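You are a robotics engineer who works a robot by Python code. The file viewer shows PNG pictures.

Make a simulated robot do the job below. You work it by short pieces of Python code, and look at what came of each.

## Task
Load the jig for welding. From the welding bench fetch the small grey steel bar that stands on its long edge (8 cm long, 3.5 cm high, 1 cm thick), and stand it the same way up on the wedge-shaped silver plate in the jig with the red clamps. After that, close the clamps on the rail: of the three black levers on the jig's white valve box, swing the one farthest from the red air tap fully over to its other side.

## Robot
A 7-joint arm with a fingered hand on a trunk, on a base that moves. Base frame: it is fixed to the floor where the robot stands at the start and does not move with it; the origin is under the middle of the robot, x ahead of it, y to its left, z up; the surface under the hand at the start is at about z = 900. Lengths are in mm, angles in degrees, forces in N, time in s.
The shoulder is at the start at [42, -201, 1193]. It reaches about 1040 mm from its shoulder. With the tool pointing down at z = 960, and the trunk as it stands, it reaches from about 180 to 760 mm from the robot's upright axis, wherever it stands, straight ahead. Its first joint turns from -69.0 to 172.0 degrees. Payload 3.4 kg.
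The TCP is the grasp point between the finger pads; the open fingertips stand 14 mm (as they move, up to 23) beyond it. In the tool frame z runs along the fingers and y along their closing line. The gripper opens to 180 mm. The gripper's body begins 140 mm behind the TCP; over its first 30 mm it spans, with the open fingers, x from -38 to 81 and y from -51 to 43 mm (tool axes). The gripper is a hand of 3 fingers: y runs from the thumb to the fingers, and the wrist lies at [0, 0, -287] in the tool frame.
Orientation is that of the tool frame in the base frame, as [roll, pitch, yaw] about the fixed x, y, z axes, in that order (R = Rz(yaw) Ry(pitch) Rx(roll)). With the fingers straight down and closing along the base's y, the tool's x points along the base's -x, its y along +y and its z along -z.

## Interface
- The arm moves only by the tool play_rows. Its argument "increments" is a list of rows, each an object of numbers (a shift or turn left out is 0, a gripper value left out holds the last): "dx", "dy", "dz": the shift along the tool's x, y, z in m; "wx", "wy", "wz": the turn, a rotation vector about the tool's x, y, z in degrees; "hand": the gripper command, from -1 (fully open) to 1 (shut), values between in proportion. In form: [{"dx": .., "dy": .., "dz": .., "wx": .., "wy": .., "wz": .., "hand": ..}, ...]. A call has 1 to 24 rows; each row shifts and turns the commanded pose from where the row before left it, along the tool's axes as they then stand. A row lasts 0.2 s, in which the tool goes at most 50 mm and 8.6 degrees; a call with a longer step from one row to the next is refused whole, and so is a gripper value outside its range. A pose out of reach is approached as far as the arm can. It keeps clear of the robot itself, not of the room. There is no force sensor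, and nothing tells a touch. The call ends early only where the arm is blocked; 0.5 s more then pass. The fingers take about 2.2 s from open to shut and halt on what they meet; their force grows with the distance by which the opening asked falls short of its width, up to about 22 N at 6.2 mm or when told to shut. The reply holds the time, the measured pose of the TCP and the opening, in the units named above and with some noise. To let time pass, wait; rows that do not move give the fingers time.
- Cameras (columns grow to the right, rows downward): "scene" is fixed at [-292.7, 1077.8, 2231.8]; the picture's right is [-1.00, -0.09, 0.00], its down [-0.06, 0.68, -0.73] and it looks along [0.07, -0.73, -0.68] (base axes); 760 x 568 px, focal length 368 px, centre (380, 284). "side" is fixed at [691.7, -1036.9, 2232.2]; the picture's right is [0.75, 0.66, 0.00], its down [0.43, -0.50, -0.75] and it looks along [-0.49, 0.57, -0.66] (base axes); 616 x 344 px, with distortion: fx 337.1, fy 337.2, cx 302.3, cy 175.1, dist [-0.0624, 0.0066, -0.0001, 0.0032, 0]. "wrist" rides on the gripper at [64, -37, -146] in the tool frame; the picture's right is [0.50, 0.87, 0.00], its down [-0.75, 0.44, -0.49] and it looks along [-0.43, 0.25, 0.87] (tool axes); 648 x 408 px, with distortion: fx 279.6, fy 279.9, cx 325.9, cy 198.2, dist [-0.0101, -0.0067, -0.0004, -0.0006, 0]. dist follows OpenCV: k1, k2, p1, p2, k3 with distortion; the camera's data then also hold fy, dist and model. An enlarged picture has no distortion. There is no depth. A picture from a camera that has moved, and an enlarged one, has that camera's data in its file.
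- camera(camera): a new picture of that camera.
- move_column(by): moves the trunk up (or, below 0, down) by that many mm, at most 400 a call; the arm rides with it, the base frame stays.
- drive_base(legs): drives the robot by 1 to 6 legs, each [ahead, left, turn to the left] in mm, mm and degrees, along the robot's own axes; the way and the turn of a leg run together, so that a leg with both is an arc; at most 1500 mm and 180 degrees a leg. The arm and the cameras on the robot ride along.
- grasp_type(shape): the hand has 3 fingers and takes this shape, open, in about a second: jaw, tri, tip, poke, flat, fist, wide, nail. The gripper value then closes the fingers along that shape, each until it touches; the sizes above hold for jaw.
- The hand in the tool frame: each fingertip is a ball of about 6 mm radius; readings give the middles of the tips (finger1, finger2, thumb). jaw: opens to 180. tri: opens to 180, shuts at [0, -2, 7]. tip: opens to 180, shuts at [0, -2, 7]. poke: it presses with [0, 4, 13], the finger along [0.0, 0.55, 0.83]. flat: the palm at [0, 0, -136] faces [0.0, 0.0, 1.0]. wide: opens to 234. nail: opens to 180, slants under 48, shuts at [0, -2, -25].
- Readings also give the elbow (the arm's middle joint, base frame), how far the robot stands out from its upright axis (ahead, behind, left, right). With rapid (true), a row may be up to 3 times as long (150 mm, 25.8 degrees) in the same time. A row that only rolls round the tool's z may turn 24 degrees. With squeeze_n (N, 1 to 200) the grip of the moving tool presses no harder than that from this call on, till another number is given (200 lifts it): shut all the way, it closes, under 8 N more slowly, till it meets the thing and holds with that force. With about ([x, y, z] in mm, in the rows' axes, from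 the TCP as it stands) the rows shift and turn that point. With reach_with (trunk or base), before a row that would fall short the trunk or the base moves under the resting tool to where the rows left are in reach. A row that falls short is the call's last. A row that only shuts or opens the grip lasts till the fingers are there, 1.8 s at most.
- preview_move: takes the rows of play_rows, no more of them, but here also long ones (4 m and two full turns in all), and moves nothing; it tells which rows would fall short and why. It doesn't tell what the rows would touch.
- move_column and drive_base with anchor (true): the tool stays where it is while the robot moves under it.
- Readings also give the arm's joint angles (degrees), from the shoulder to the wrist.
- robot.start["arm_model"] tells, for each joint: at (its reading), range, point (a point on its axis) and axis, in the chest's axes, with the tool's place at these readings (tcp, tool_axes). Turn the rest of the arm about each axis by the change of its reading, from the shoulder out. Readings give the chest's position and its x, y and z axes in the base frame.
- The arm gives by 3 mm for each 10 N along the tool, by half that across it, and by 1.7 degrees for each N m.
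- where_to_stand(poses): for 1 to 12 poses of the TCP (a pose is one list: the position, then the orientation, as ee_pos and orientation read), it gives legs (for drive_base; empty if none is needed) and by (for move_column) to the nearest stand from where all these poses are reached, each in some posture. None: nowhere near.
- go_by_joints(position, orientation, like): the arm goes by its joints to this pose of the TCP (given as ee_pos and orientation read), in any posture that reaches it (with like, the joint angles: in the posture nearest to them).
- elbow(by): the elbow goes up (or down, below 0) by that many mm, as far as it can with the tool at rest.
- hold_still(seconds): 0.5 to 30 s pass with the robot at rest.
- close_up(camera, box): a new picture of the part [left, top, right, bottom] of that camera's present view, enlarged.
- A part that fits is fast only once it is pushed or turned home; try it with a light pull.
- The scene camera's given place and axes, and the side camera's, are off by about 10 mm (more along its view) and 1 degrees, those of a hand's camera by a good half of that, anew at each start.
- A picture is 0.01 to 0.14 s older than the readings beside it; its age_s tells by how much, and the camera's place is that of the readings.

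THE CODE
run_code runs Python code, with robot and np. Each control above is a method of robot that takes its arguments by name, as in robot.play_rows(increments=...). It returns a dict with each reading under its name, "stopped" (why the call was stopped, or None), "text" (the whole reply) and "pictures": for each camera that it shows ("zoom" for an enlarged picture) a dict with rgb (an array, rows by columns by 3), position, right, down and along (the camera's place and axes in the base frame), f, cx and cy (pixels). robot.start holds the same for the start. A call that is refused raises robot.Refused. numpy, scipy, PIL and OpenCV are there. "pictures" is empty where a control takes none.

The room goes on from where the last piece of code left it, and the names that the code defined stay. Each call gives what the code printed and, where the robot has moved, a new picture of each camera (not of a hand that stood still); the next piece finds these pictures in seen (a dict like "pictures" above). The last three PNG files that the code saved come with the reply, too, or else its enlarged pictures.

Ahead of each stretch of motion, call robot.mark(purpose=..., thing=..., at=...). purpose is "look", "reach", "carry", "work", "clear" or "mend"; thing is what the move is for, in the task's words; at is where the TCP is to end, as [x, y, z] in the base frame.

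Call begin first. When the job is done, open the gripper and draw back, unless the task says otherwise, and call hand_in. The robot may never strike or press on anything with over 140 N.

Request:
begin()

```text
The code runs in /workdir/runs/start0.
clock: 0.0
ee_pos: [479.6, -26.8, 1184.0]
orientation: [179.8, -0.1, 179.8]
finger_gap: 179.8
shape: jaw
fingertips: [[83.1, 48.1, 6.6], [-83.6, 47.7, 6.5], [-0.2, -95.2, 6.6]]
joint angles: [116.2, 25.2, -78.6, 85.4, -70.6, 111.5, 155.9]
elbow: [375.8, -336.9, 1333.9]
trunk travel left (down, up): [-300.0, 242.0]
robot x, y, heading: [-1.8, 1.6, 0.1]
stands out: [592.0, 255.0, 235.0, 418.0]
chest position: [25.2, -3.1, 1194.3]
chest axes: [[0.9971, 0.0002, -0.0755], [0.0, 1.0, 0.003], [0.0755, -0.003, 0.9971]]
at 0 s; pictures: scene, wrist, side
```

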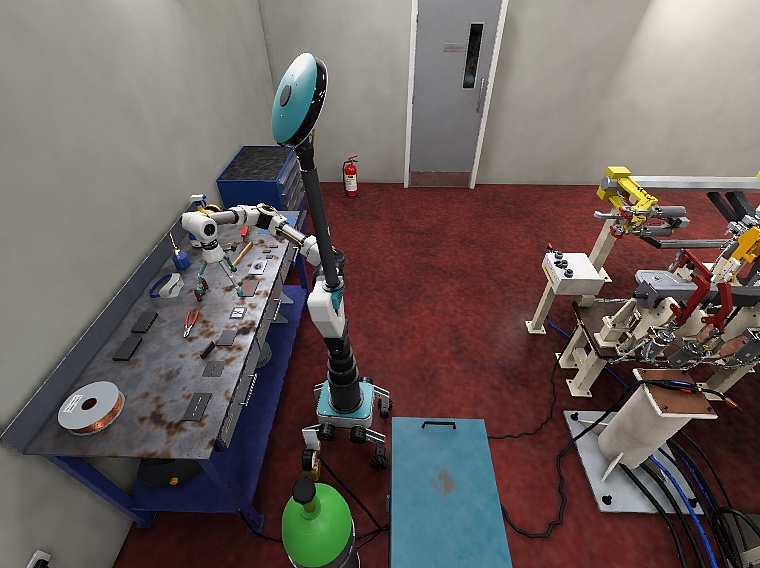

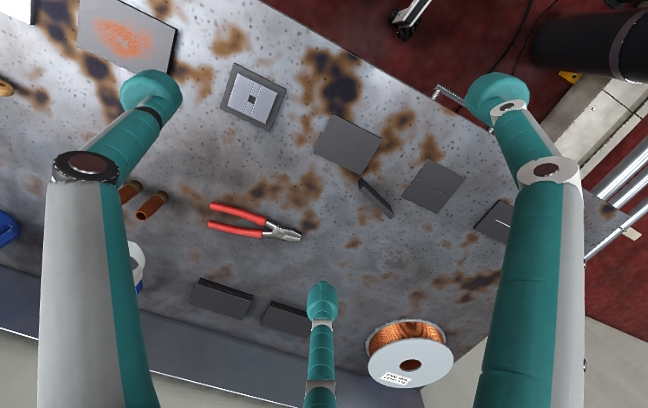

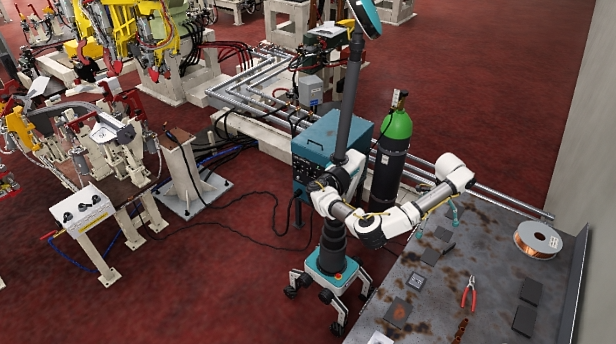

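```python
import numpy as np, cv2, json
from PIL import Image
print(robot.start.keys())
print(robot.start['arm_model'])
for k,v in robot.start['pictures'].items():
    print(k,{a:b for a,b in v.items() if a!='rgb'})
Z={}
Z['bar_s']=robot.close_up(camera='scene',box=[160,300,280,390])
Z['jig_s']=robot.close_up(camera='scene',box=[610,230,760,345])
Z['valve_s']=robot.close_up(camera='scene',box=[520,230,620,305])
print(Z['bar_s']['text'])
```

```text
dict_keys(['stopped', 'text', 'clock', 'ee_pos', 'orientation', 'finger_gap', 'shape', 'fingertips', 'joint angles', 'elbow', 'trunk travel left (down, up)', 'robot x, y, heading', 'stands out', 'chest position', 'chest axes', 'pictures', 'arm_model'])
{'at': [116.19, 25.18, -78.64, 85.36, -70.65, 111.49, 155.89], 'range': [[-66.0, 170.0], [-23.0, 147.0], [-147.0, 147.0], [2.0, 144.0], [-164.0, 164.0], [-115.0, 115.0], [-172.0, 172.0]], 'point': [[15.7, -122.4, 0.7], [15.7, -197.4, 1.0], [109.3, -246.3, 47.6], [336.8, -332.1, 167.8], [401.9, -251.3, 224.2], [426.3, -18.6, 313.7], [430.6, -18.9, 258.8]], 'axis': [[-0.0002, -1.0, 0.003], [0.4445, -0.0028, -0.8958], [0.8106, -0.4244, 0.4036], [-0.5109, -0.1756, 0.8415], [0.3509, 0.851, 0.3906], [-0.9097, 0.4087, -0.0732], [0.078, -0.005, -0.9969]], 'slides': [False, False, False, False, False, False, False], 'tcp': [448.7, -20.0, 27.3], 'tool_axes': [[-0.997, 0.0003, -0.078], [0.0007, 1.0, -0.005], [0.078, -0.005, -0.9969]]}
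scene {'position': array([-292.7, 1077.8, 2231.8]), 'right': array([-0.996 , -0.0888,  0.    ]), 'down': array([-0.0604,  0.677 , -0.7335]), 'along': array([ 0.0652, -0.7306, -0.6797]), 'f': 367.5, 'cx': 380.0, 'cy': 284.0, 'age_s': 0.034}
wrist {'position': array([ 415.1,  -63.5, 1330.8]), 'right': array([-4.988e-01,  8.668e-01,  7.000e-04]), 'down': array([0.7554, 0.4342, 0.4907]), 'along': array([ 0.4251,  0.2453, -0.8713]), 'f': 279.6, 'cx': 325.9, 'cy': 198.2, 'fy': 279.9, 'dist': array([-0.0101, -0.0067, -0.0004, -0.0006,  0.    ]), 'model': 'radial', 'age_s': 0.037}
side {'position': array([  691.7, -1036.9,  2232.2]), 'right': array([0.7546, 0.6562, 0.    ]), 'down': array([ 0.4311, -0.4957, -0.7539]), 'along': array([-0.4947,  0.5689, -0.657 ]), 'f': 337.1, 'cx': 302.3, 'cy': 175.1, 'fy': 337.2, 'dist': array([-0.0624,  0.0066, -0.0001,  0.0032,  0.    ]), 'model': 'radial', 'age_s': 0.08}
6.31 times; it has an f, cx and cy of its own
at 0 s; pictures: 002_zoom.png, 003_zoom.png, 004_zoom.png
```

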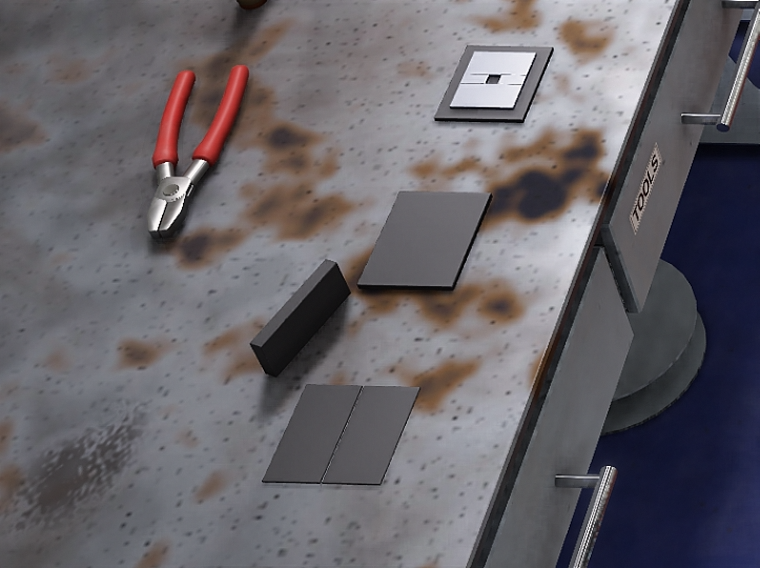

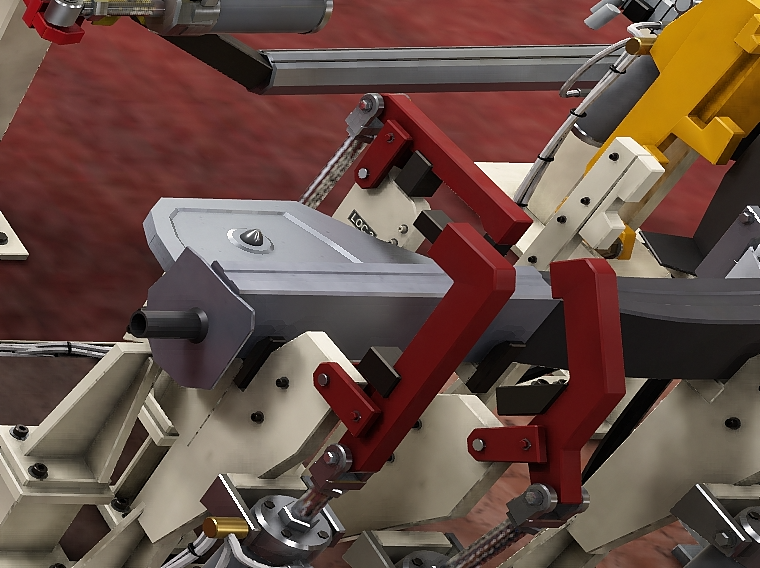

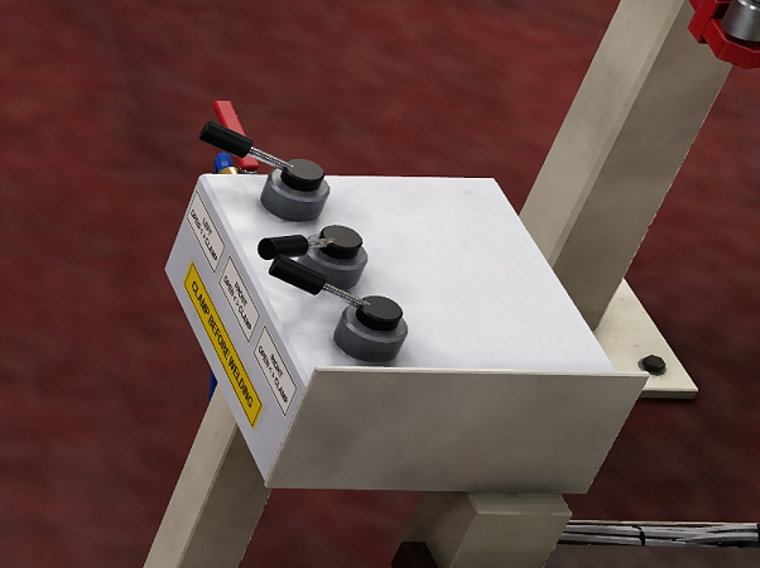

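```python
Z['bar_d']=robot.close_up(camera='side',box=[400,215,500,275])
Z['jig_d']=robot.close_up(camera='side',box=[55,90,175,170])
Z['valve_d']=robot.close_up(camera='side',box=[25,175,135,255])
for k in Z:
    p=Z[k]['pictures']['zoom']; print(k,p['rgb'].shape,{a:b for a,b in p.items() if a!='rgb'})
```

```text
bar_s (568, 760, 3) {'position': array([-292.7, 1077.8, 2231.8]), 'right': array([-0.996 , -0.0888,  0.    ]), 'down': array([-0.0604,  0.677 , -0.7335]), 'along': array([ 0.0652, -0.7306, -0.6797]), 'f': 2319.1, 'cx': 1389.8, 'cy': -101.0, 'age_s': 0.034}
jig_s (568, 760, 3) {'position': array([-292.7, 1077.8, 2231.8]), 'right': array([-0.996 , -0.0888,  0.    ]), 'down': array([-0.0604,  0.677 , -0.7335]), 'along': array([ 0.0652, -0.7306, -0.6797]), 'f': 1814.9, 'cx': -1116.9, 'cy': 266.7, 'age_s': 0.034}
valve_s (568, 760, 3) {'position': array([-292.7, 1077.8, 2231.8]), 'right': array([-0.996 , -0.0888,  0.    ]), 'down': array([-0.0604,  0.677 , -0.7335]), 'along': array([ 0.0652, -0.7306, -0.6797]), 'f': 2782.9, 'cx': -1058.9, 'cy': 409.0, 'age_s': 0.034}
bar_d (346, 616, 3) {'position': array([  691.7, -1036.9,  2232.2]), 'right': array([0.7546, 0.6562, 0.    ]), 'down': array([ 0.4311, -0.4957, -0.7539]), 'along': array([-0.4947,  0.5689, -0.657 ]), 'f': 1877.7, 'cx': -527.5, 'cy': -223.2, 'age_s': 0.08}
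jig_d (346, 616, 3) {'position': array([  691.7, -1036.9,  2232.2]), 'right': array([0.7546, 0.6562, 0.    ]), 'down': array([ 0.4311, -0.4957, -0.7539]), 'along': array([-0.4947,  0.5689, -0.657 ]), 'f': 1395.0, 'cx': 1111.3, 'cy': 367.8, 'age_s': 0.08}
valve_d (346, 616, 3) {'position': array([  691.7, -1036.9,  2232.2]), 'right': array([0.7546, 0.6562, 0.    ]), 'down': array([ 0.4311, -0.4957, -0.7539]), 'along': array([-0.4947,  0.5689, -0.657 ]), 'f': 1383.4, 'cx': 1260.9, 'cy': 0.2, 'age_s': 0.08}
at 0 s; pictures: 005_zoom.png, 006_zoom.png, 007_zoom.png
```

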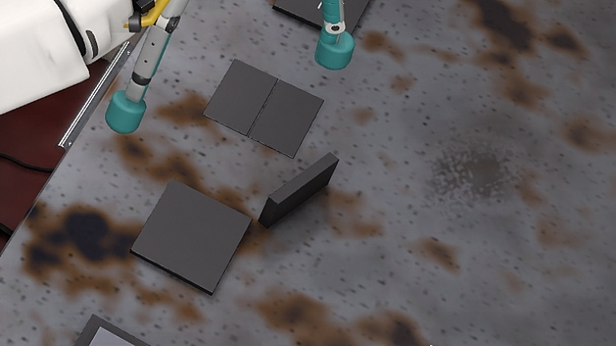

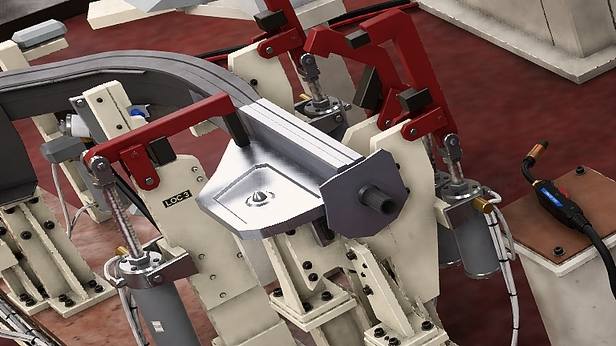

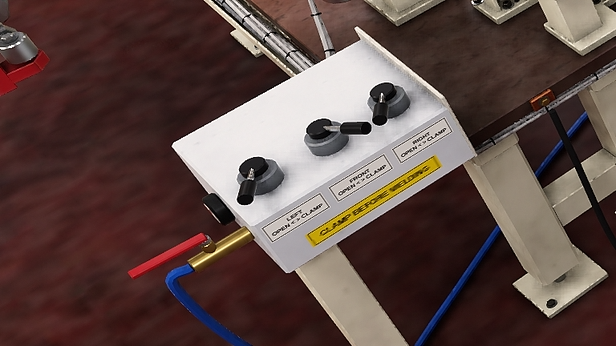

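```python
from scipy.spatial.transform import Rotation as Rot
def ray(p,u,v):
    if 'dist' in p and p.get('dist') is not None:
        K=np.array([[p['f'],0,p['cx']],[0,p.get('fy',p['f']),p['cy']],[0,0,1]])
        x,y=cv2.undistortPoints(np.array([[[u,v]]],float),K,np.array(p['dist'],float))[0,0]
    else:
        x=(u-p['cx'])/p['f']; y=(v-p['cy'])/p.get('fy',p['f'])
    d=np.array(p['right'])*x+np.array(p['down'])*y+np.array(p['along'])
    return np.array(p['position'],float),d/np.linalg.norm(d)
def onz(p,u,v,z):
    o,d=ray(p,u,v); return o+d*(z-o[2])/d[2]
def tri(*obs):
    A=np.zeros((3,3));b=np.zeros(3);rs=[]
    for p,u,v in obs:
        o,d=ray(p,u,v);M=np.eye(3)-np.outer(d,d);A+=M;b+=M@o;rs.append((o,M))
    X=np.linalg.solve(A,b)
    return X,[round(float(np.linalg.norm(M@(X-o))),1) for o,M in rs]
def proj(p,X):
    X=np.atleast_2d(X)-p['position']
    x=X@p['right'];y=X@p['down'];z=X@p['along']
    x=x/z;y=y/z
    if 'dist' in p:
        k1,k2,p1,p2,k3=p['dist'];r2=x*x+y*y;s=1+k1*r2+k2*r2*r2+k3*r2**3
        x,y=x*s+2*p1*x*y+p2*(r2+2*x*x),y*s+p1*(r2+2*y*y)+2*p2*x*y
    return np.c_[p['cx']+p['f']*x,p['cy']+p.get('fy',p['f'])*y]
P={k:Z[k]['pictures']['zoom'] for k in Z}
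def zoom(name,cam,box):
    r=robot.close_up(camera=cam,box=box);P[name]=r['pictures']['zoom'];return P[name]
np.set_printoptions(precision=1,suppress=True)
zoom('bar_w','wrist',[330,150,430,230])
zoom('pl_s','scene',[630,258,710,318])
zoom('pl_d','side',[82,112,146,148])
print(tri((P['bar_s'],332,261),(P['bar_d'],272,200)))
print(tri((P['bar_s'],256,346),(P['bar_d'],335,156)))
print('pin',tri((P['jig_s'],254,230),(P['jig_d'],259,192)))
for n,a,b in [('L',(304,169),(254,164)),('F',(341,236),(320,127)),('R',(381,307),(383,92))]:
    print(n,tri((P['valve_s'],*a),(P['valve_d'],*b)))
```

```text
(array([560.1, 118.9, 925.3]), [13.0, 13.0])
(array([581.3, 195.7, 927. ]), [14.1, 14.1])
pin (array([-1632.2,  -505.8,   936.5]), [2.4, 2.4])
L (array([-1320.5,  -970.2,   717.3]), [2.1, 2.1])
F (array([-1326. ,  -875.7,   717.7]), [1.4, 1.4])
R (array([-1331.7,  -780.8,   718. ]), [0.2, 0.2])
at 0 s; pictures: 008_zoom.png, 009_zoom.png, 010_zoom.png
```

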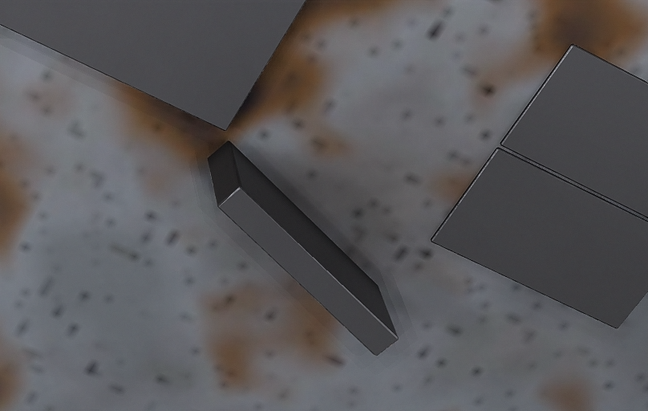

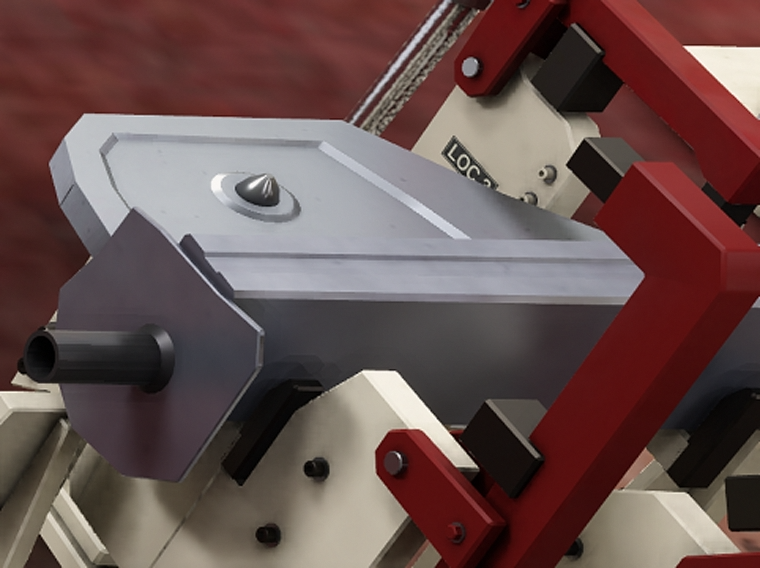

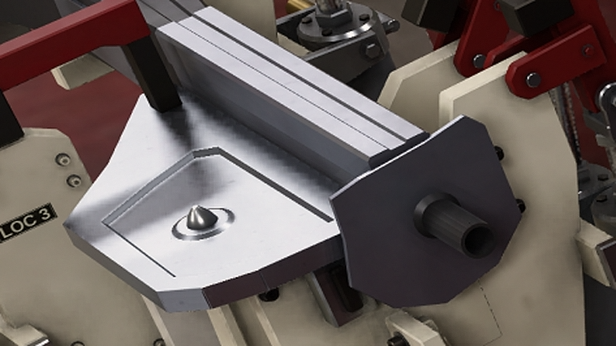

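```python
from scipy.optimize import least_squares
def barpts(x,y,zb,yaw):
    a=np.array([np.cos(yaw),np.sin(yaw),0]);n=np.array([-a[1],a[0],0]);c=np.array([x,y,zb])
    return lambda i,j,k:c+a*40*i+n*5*j+np.array([0,0,35.])*k
obs=[((-1,-1,1),(220,207)),((-1,1,1),(240,187)),((1,1,1),(398,338)),((1,-1,1),(377,356)),((-1,-1,0),(208,158)),((-1,1,0),(229,141)),((1,1,0),(377,283))]
f=lambda q:np.concatenate([proj(P['bar_w'],barpts(*q)(*c))[0]-uv for c,uv in obs])
r=least_squares(f,[570,150,900,1.2]);print(r.x,np.degrees(r.x[3]),r.fun)
for z in (925,935,945):
    print(z,[onz(P['bar_w'],*uv,z) for c,uv in obs[:4]])
print('pin',tri((P['pl_s'],270,174),(P['pl_d'],197,205)))
pairs={'corner far':((83,114),(160,293)),'corner2':((345,120),(65,224)),'rec a':((116,133),(175,277)),'rec b':((322,141),(101,222)),'pinbase':((256,197),(203,224)),'c0':((50,163),(205,291))}
for k,(a,b) in pairs.items(): print(k,tri((P['pl_s'],*a),(P['pl_d'],*b)))
def up(name,box,s,fn):
    im=Image.fromarray(P[name]['rgb']).crop(box);im=im.resize((im.width*s,im.height*s),Image.BICUBIC);im.save(fn)
up('pl_d',(40,60,360,330),3,'a.png')
up('pl_s',(30,90,400,290),3,'b.png')
```

```text
[577.8 130.5 891.5   1.3] 74.87403934066155 [-1.8 -0.   1.9  0.2  0.9 -0.5 -1.5 -0.9 -0.7  1.   0.4 -0.9  0.8  1.1]
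925 [array([572.5,  91.7, 925. ]), array([563.3,  93.2, 925. ]), array([584.3, 171.1, 925. ]), array([593.8, 169.3, 925. ])]
935 [array([568.6,  87.8, 935. ]), array([559.7,  89.4, 935. ]), array([580.2, 165.4, 935. ]), array([589.4, 163.6, 935. ])]
945 [array([564.7,  84. , 945. ]), array([556. ,  85.5, 945. ]), array([576. , 159.6, 945. ]), array([585. , 157.9, 945. ])]
pin (array([-1636. ,  -506.3,   938. ]), [2.6, 2.6])
corner far (array([-1568.9,  -570.7,   921.7]), [2.3, 2.3])
corner2 (array([-1716.9,  -578.2,   921.8]), [2.0, 2.0])
rec a (array([-1580.2,  -554.3,   922.3]), [2.3, 2.3])
rec b (array([-1696.2,  -558.9,   922. ]), [3.1, 3.1])
pinbase (array([-1638.2,  -507.6,   919.9]), [2.9, 2.9])
c0 (array([-1549.5,  -544.2,   912.3]), [8.9, 8.9])
at 0 s; pictures: a.png, b.png
```

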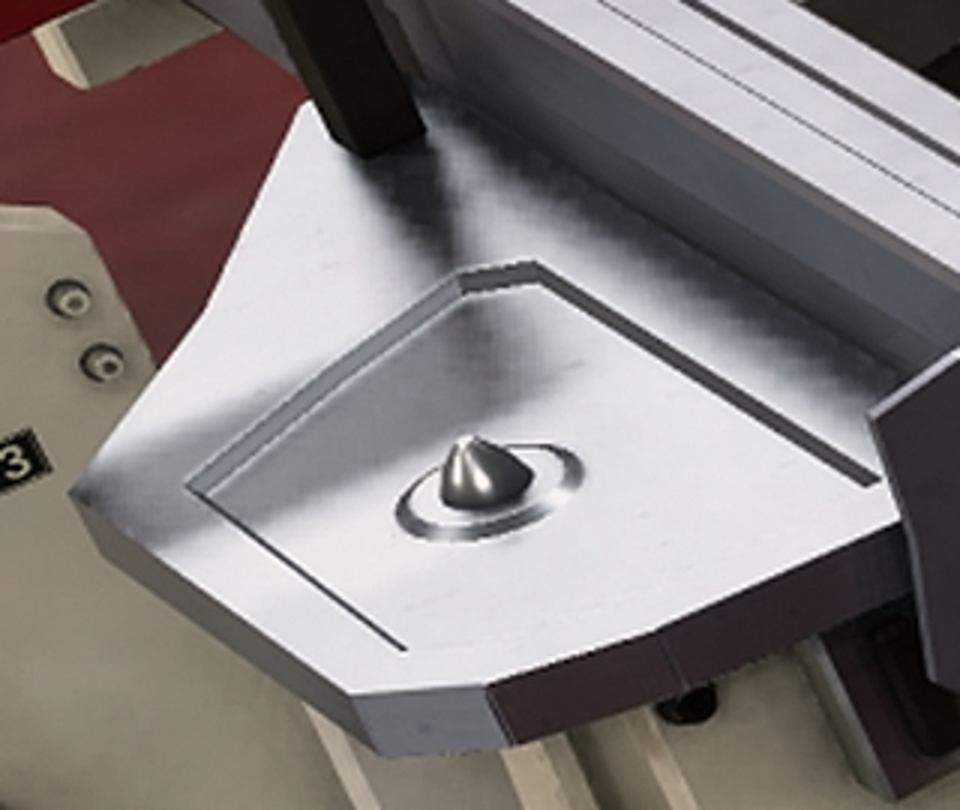

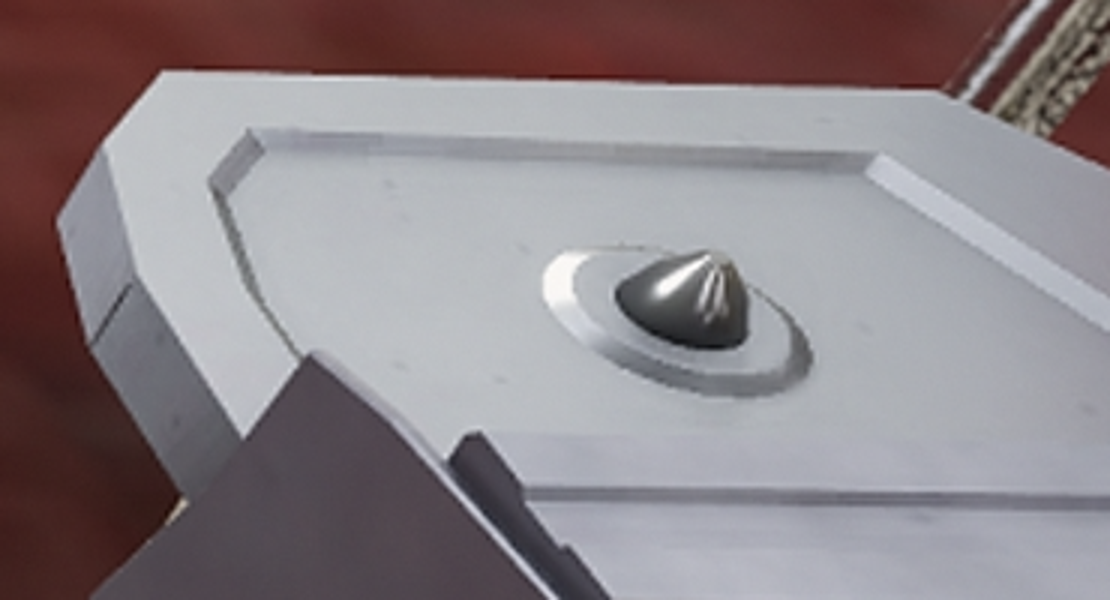

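```python
def ortho(p,x0,x1,y0,y1,z,s,fn,grid=50):
    xs=np.arange(x0,x1,1/s);ys=np.arange(y1,y0,-1/s)
    X,Y=np.meshgrid(xs,ys);uv=proj(p,np.c_[X.ravel(),Y.ravel(),np.full(X.size,z)]).astype(np.float32)
    im=cv2.remap(np.ascontiguousarray(p['rgb']),uv[:,0].reshape(X.shape),uv[:,1].reshape(X.shape),cv2.INTER_CUBIC)
    im=np.ascontiguousarray(im)
    for x in np.arange(np.ceil(x0/grid)*grid,x1,grid):
        u=int((x-x0)*s);cv2.line(im,(u,0),(u,im.shape[0]),(0,255,0),1);cv2.putText(im,str(int(x)),(u+2,12),0,0.4,(255,255,0),1)
    for y in np.arange(np.ceil(y0/grid)*grid,y1,grid):
        v=int((y1-y)*s);cv2.line(im,(0,v),(im.shape[1],v),(0,255,0),1);cv2.putText(im,str(int(y)),(2,v-2),0,0.4,(255,255,0),1)
    if fn:Image.fromarray(im).save(fn)
    return im
ortho(P['pl_d'],-1900,-1500,-620,-330,922,2.5,'a.png')
ortho(P['pl_s'],-1900,-1500,-620,-330,922,2.5,'b.png')
zoom('jig2_s','scene',[500,150,760,420]);Image.fromarray(P['jig2_s']['rgb']).save('c.png')
```

```text
at 0 s; pictures: a.png, b.png, c.png
```

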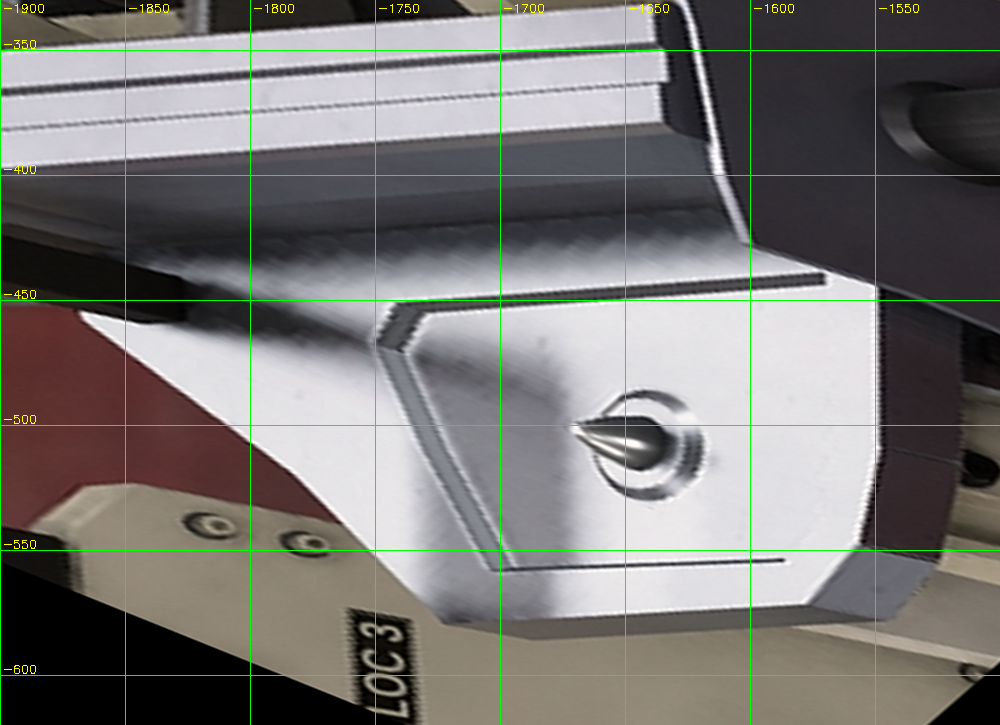

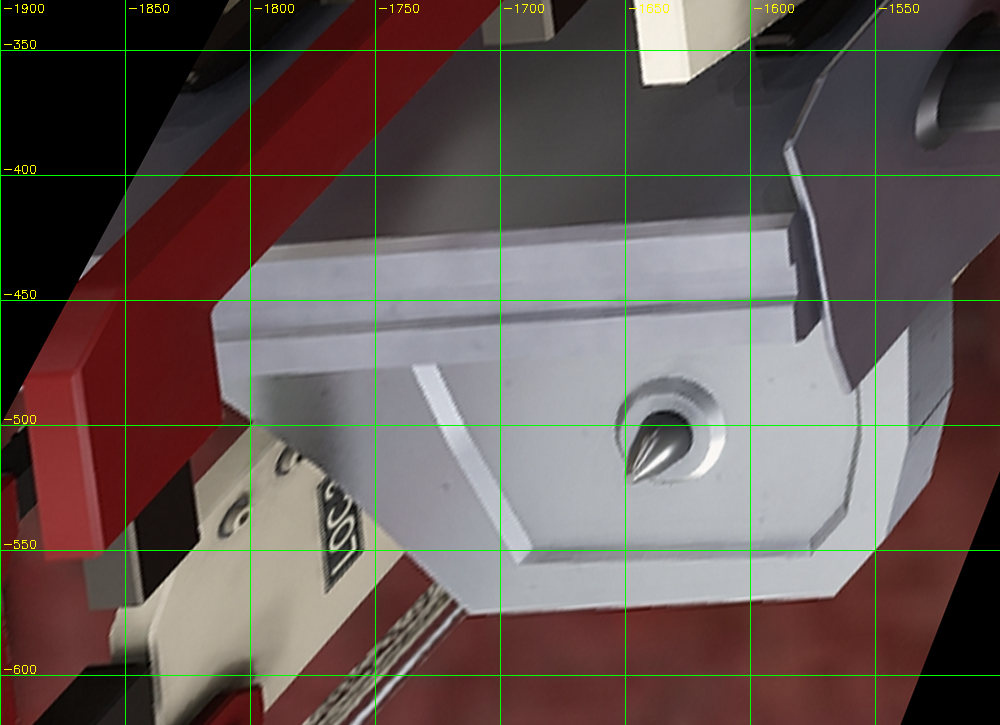

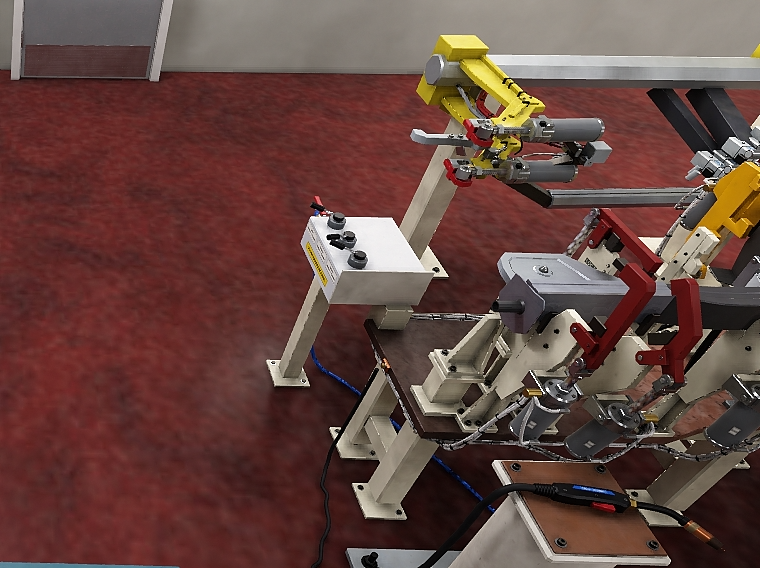

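```python
S0=robot.start['pictures']
ortho(S0['scene'],-2300,900,-1700,900,0,0.35,'a.png',200)
ortho(S0['side'],-2300,900,-1700,900,0,0.35,'b.png',200)
zoom('fl_d','side',[0,60,400,344]);Image.fromarray(P['fl_d']['rgb']).resize((1232,692),Image.BICUBIC).save('c.png')
```

```text
at 0 s; pictures: a.png, b.png, c.png
```

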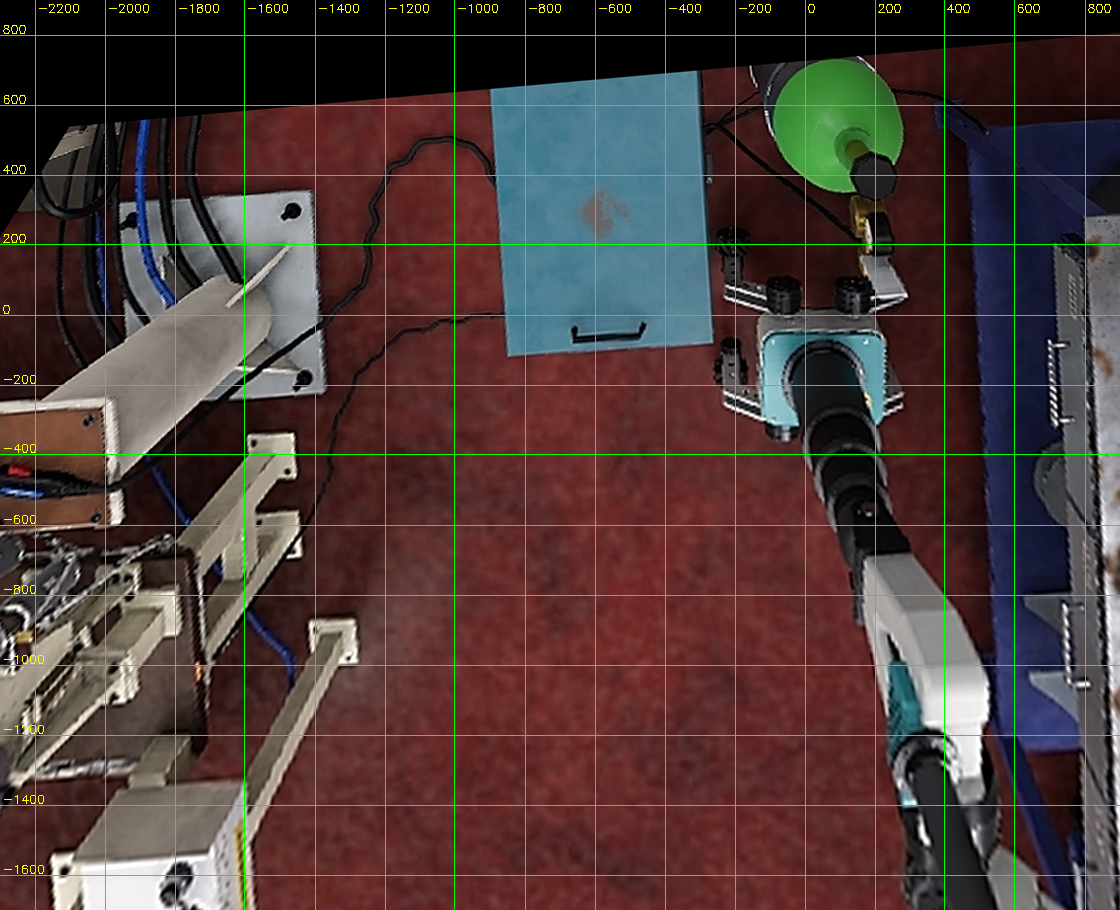

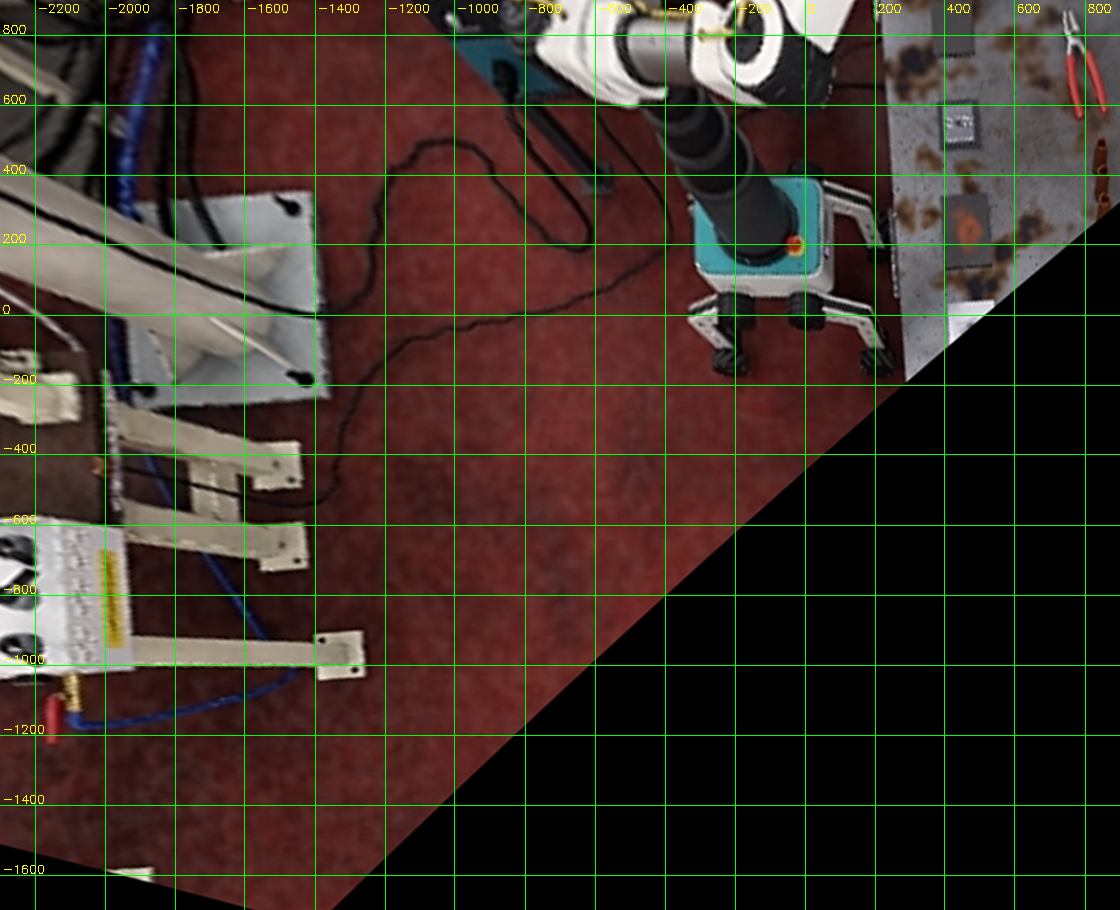

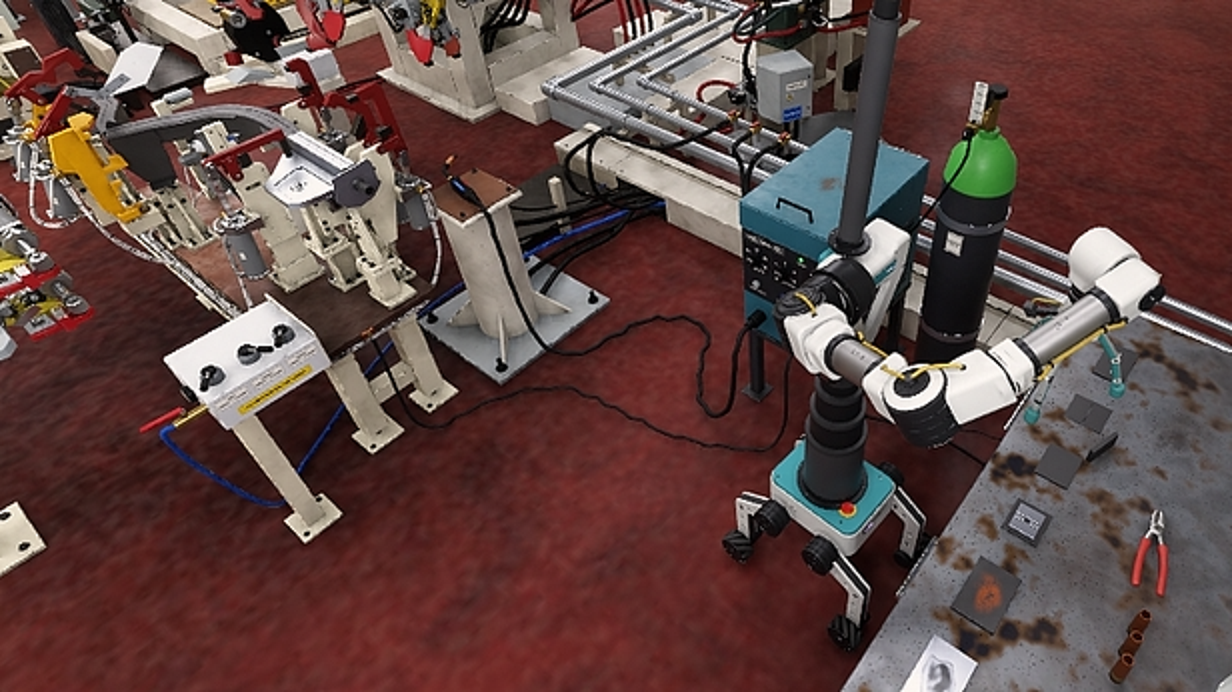

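```python
zoom('hand_s','scene',[165,215,275,305])
zoom('lev_s','scene',[545,255,585,285])
zoom('lev_d','side',[70,183,112,207])
```

```text
at 0 s; pictures: 013_zoom.png, 014_zoom.png, 015_zoom.png
```

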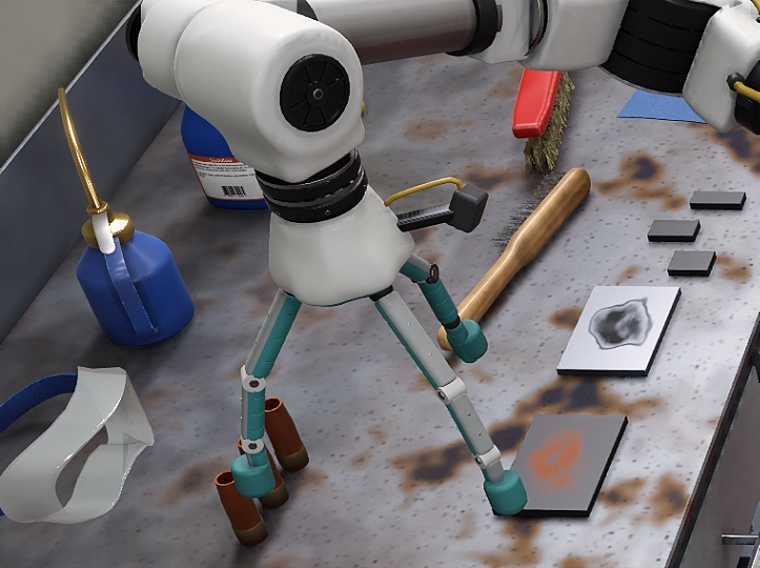

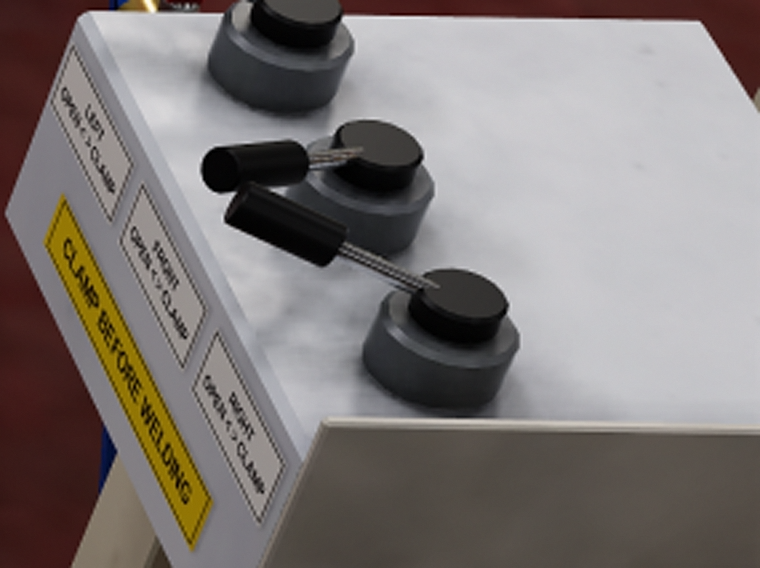

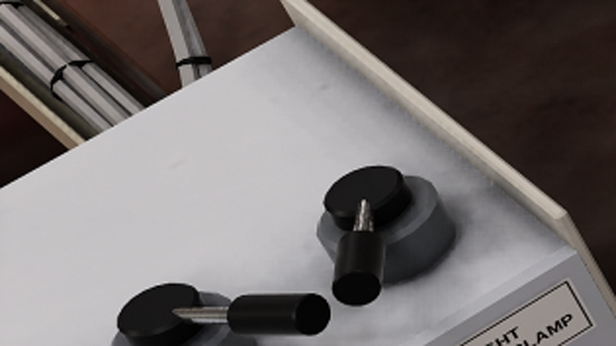

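```python
def Rof(o): return Rot.from_euler('xyz',o,degrees=True).as_matrix()
st=robot.start
R0=Rof(st['orientation']);p0=np.array(st['ee_pos'])
tips=[p0+R0@np.array(t) for t in st['fingertips']]
def draw(p,pts,fn,s=1,col=(255,0,0)):
    im=np.ascontiguousarray(p['rgb'].copy())
    if s!=1: im=cv2.resize(im,None,fx=s,fy=s,interpolation=cv2.INTER_CUBIC)
    for u,v in proj(p,np.array(pts)): cv2.circle(im,(int((u+.5)*s),int((v+.5)*s)),3,col,-1)
    Image.fromarray(im).save(fn)
draw(S0['wrist'],tips+[p0],'a.png',2)
draw(P['hand_s'],tips+[p0],'b.png',1)
print('hub R',tri((P['lev_s'],465,293),(P['lev_d'],363,189)))
print('tip R',tri((P['lev_s'],237,203),(P['lev_d'],357,289)))
print('neck R',tri((P['lev_s'],337,247),(P['lev_d'],362,238)))
print('root R',tri((P['lev_s'],432,288),(P['lev_d'],364,203)))
print('hub F',tri((P['lev_s'],379,144),(P['lev_d'],159,305)))
print('tip F',tri((P['lev_s'],219,170),(P['lev_d'],313,314)))
print('wall front top',tri((P['lev_s'],325,422),(P['lev_d'],562,213)))
print('wall back top',tri((P['valve_s'],647,373),(P['valve_d'],357,28)))
print('box L front',tri((P['valve_s'],201,176),(P['valve_d'],251,229)))
print('box L back',tri((P['valve_s'],494,178),(P['valve_d'],172,145)))
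print('box L front bot',tri((P['valve_s'],165,268),(P['valve_d'],287,272)))
print('box R front bot',tri((P['valve_s'],267,486),(P['valve_d'],476,155)))
print('tap',tri((P['valve_s'],222,103),(P['valve_d'],131,273)))
print('endplate top',tri((P['pl_s'],135,209),(P['pl_d'],331,197)),tri((P['pl_s'],262,333),(P['pl_d'],464,117)))
print('rail top',tri((P['pl_s'],190,235),(P['pl_d'],370,157)))
print('tube end',tri((P['pl_s'],40,353),(P['pl_d'],478,240)))
```

```text
hub R (array([-1333.1,  -780. ,   720.1]), [1.9, 1.9])
tip R (array([-1250.2,  -812.7,   733.4]), [2.4, 2.4])
neck R (array([-1286.7,  -795.7,   728.5]), [3.5, 3.5])
root R (array([-1322.4,  -783.6,   719.6]), [2.8, 2.8])
hub F (array([-1327.1,  -875.1,   718.8]), [2.9, 2.9])
tip F (array([-1248.3,  -832.9,   733.8]), [2.6, 2.6])
wall front top (array([-1270.9,  -721.1,   699.9]), [2.4, 2.4])
wall back top (array([-1540.1,  -739.7,   698.6]), [1.3, 1.3])
box L front (array([-1258.8, -1020.7,   665.3]), [1.6, 1.6])
box L back (array([-1520.3, -1035.3,   670.1]), [1.8, 1.8])
box L front bot (array([-1257.3, -1016.2,   561.2]), [3.1, 3.1])
box R front bot (array([-1272.8,  -719.3,   565.2]), [1.4, 1.4])
tap (array([-1318.6, -1162.9,   648.8]), [4.0, 4.0])
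endplate top (array([-1528. ,  -444. ,   960.2]), [3.8, 3.8]) (array([-1535.4,  -330.5,   975.2]), [2.3, 2.3])
rail top (array([-1532.6,  -406. ,   975.7]), [3.3, 3.3])
tube end (array([-1471.6,  -374.9,   911.7]), [2.6, 2.6])
at 0 s; pictures: a.png, b.png
```

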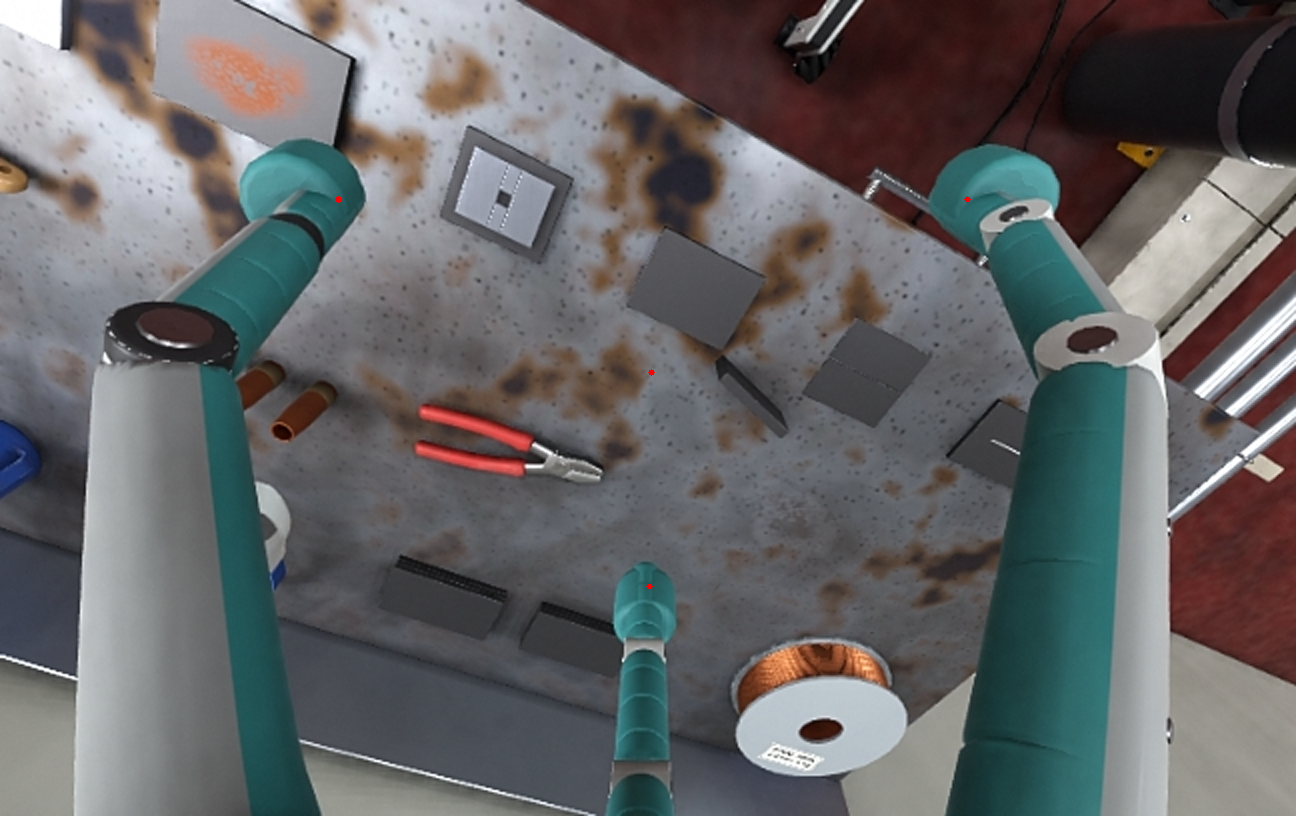

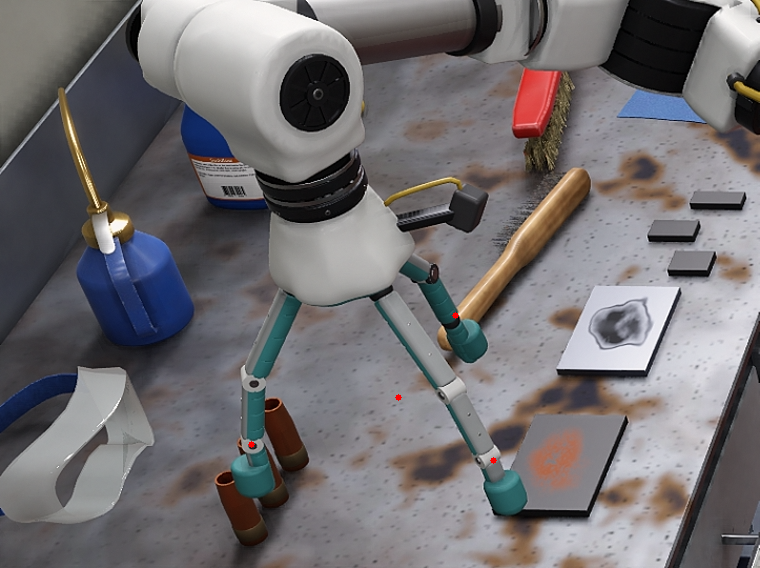

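```python
from scipy.spatial.transform import Slerp
state={'r':robot.start}
def cur(): 
    r=state['r'];return np.array(r['ee_pos'],float),Rof(r['orientation'])
def Rdown(ax):  # tool x at angle ax (deg), z down
    return Rof([180,0,ax])
def hv(g): return float(np.clip(1-2*g/180,-1,1))
def rows_from(poses,hands=None,start=None):
    p,R=start if start is not None else cur();rows=[]
    for i,(q,Q) in enumerate(poses):
        d=R.T@(q-p)/1000;w=Rot.from_matrix(R.T@Q).as_rotvec(degrees=True)
        row=dict(dx=d[0],dy=d[1],dz=d[2],wx=w[0],wy=w[1],wz=w[2])
        if hands is not None and hands[i] is not None: row['hand']=hands[i]
        rows.append({k:float(v) for k,v in row.items()});p,R=q,Q
    return rows
def ease(n,a=0.5):
    t=np.arange(1,n+1)/n;return (1-a)*t+a*(0.5-0.5*np.cos(np.pi*t))
def path(q,Q,n,via=None,a=0.5,start=None):
    p,R=start if start is not None else cur();q=np.array(q,float);sl=Slerp([0,1],Rot.from_matrix([R,Q]));out=[]
    for s in ease(n,a):
        s=min(s,1.0)
        x=p+(q-p)*s if via is None else (1-s)**2*p+2*s*(1-s)*np.array(via)+s*s*q
        out.append((x,sl(s).as_matrix()))
    return out
def show(r):
    state['r']=r;print(r['text']);return r
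ps=path([572,128,1015],Rdown(254.9),12,via=[560,110,1150])
rows=rows_from(ps,[hv(180-(180-62)*s) for s in np.minimum(1,np.arange(1,13)/10)])
print(robot.preview_move(increments=rows+[dict(dz=0.045),dict(dz=0.045)])['text'])
```

```text
every row is in reach
fingertips at the last pose, as now bent (base frame): [[503.0, 60.0, 919.0], [546.0, 221.0, 919.0], [664.0, 103.0, 919.0]]
at 0 s; pictures: scene, wrist, side
```

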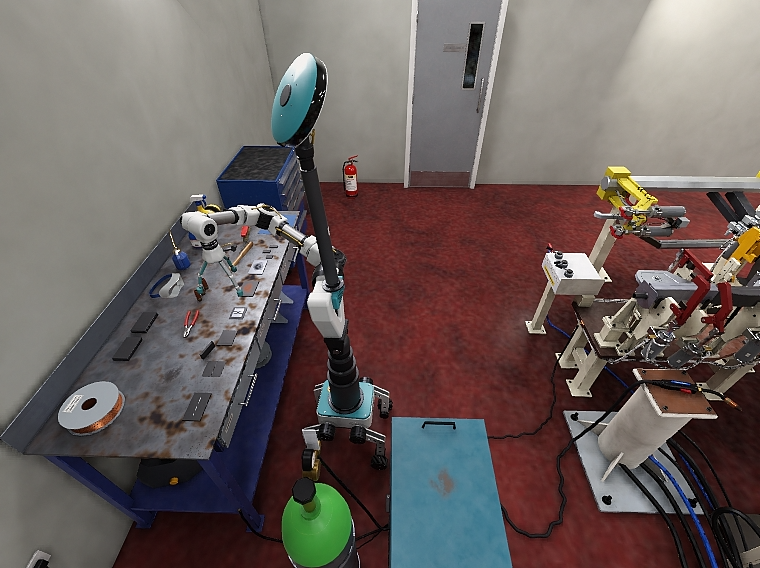

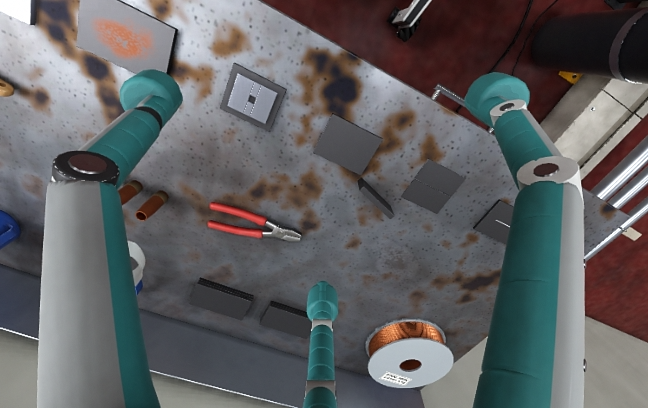

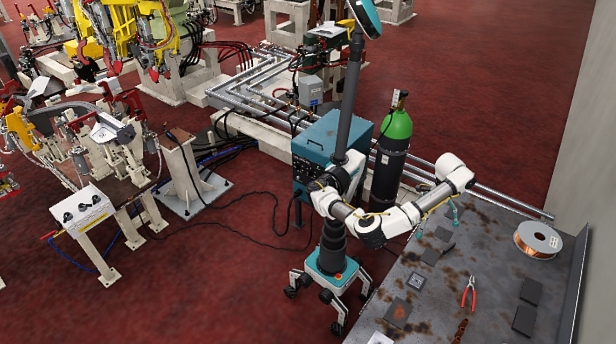

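```python
zoom('w0a','wrist',[290,100,480,230])
zoom('w0b','wrist',[190,50,340,260])
zoom('back_s','scene',[95,295,195,370])
W0=(np.array(robot.start['ee_pos']),Rof(robot.start['orientation']))
```

```text
at 0 s; pictures: 018_zoom.png, 019_zoom.png, 020_zoom.png
```

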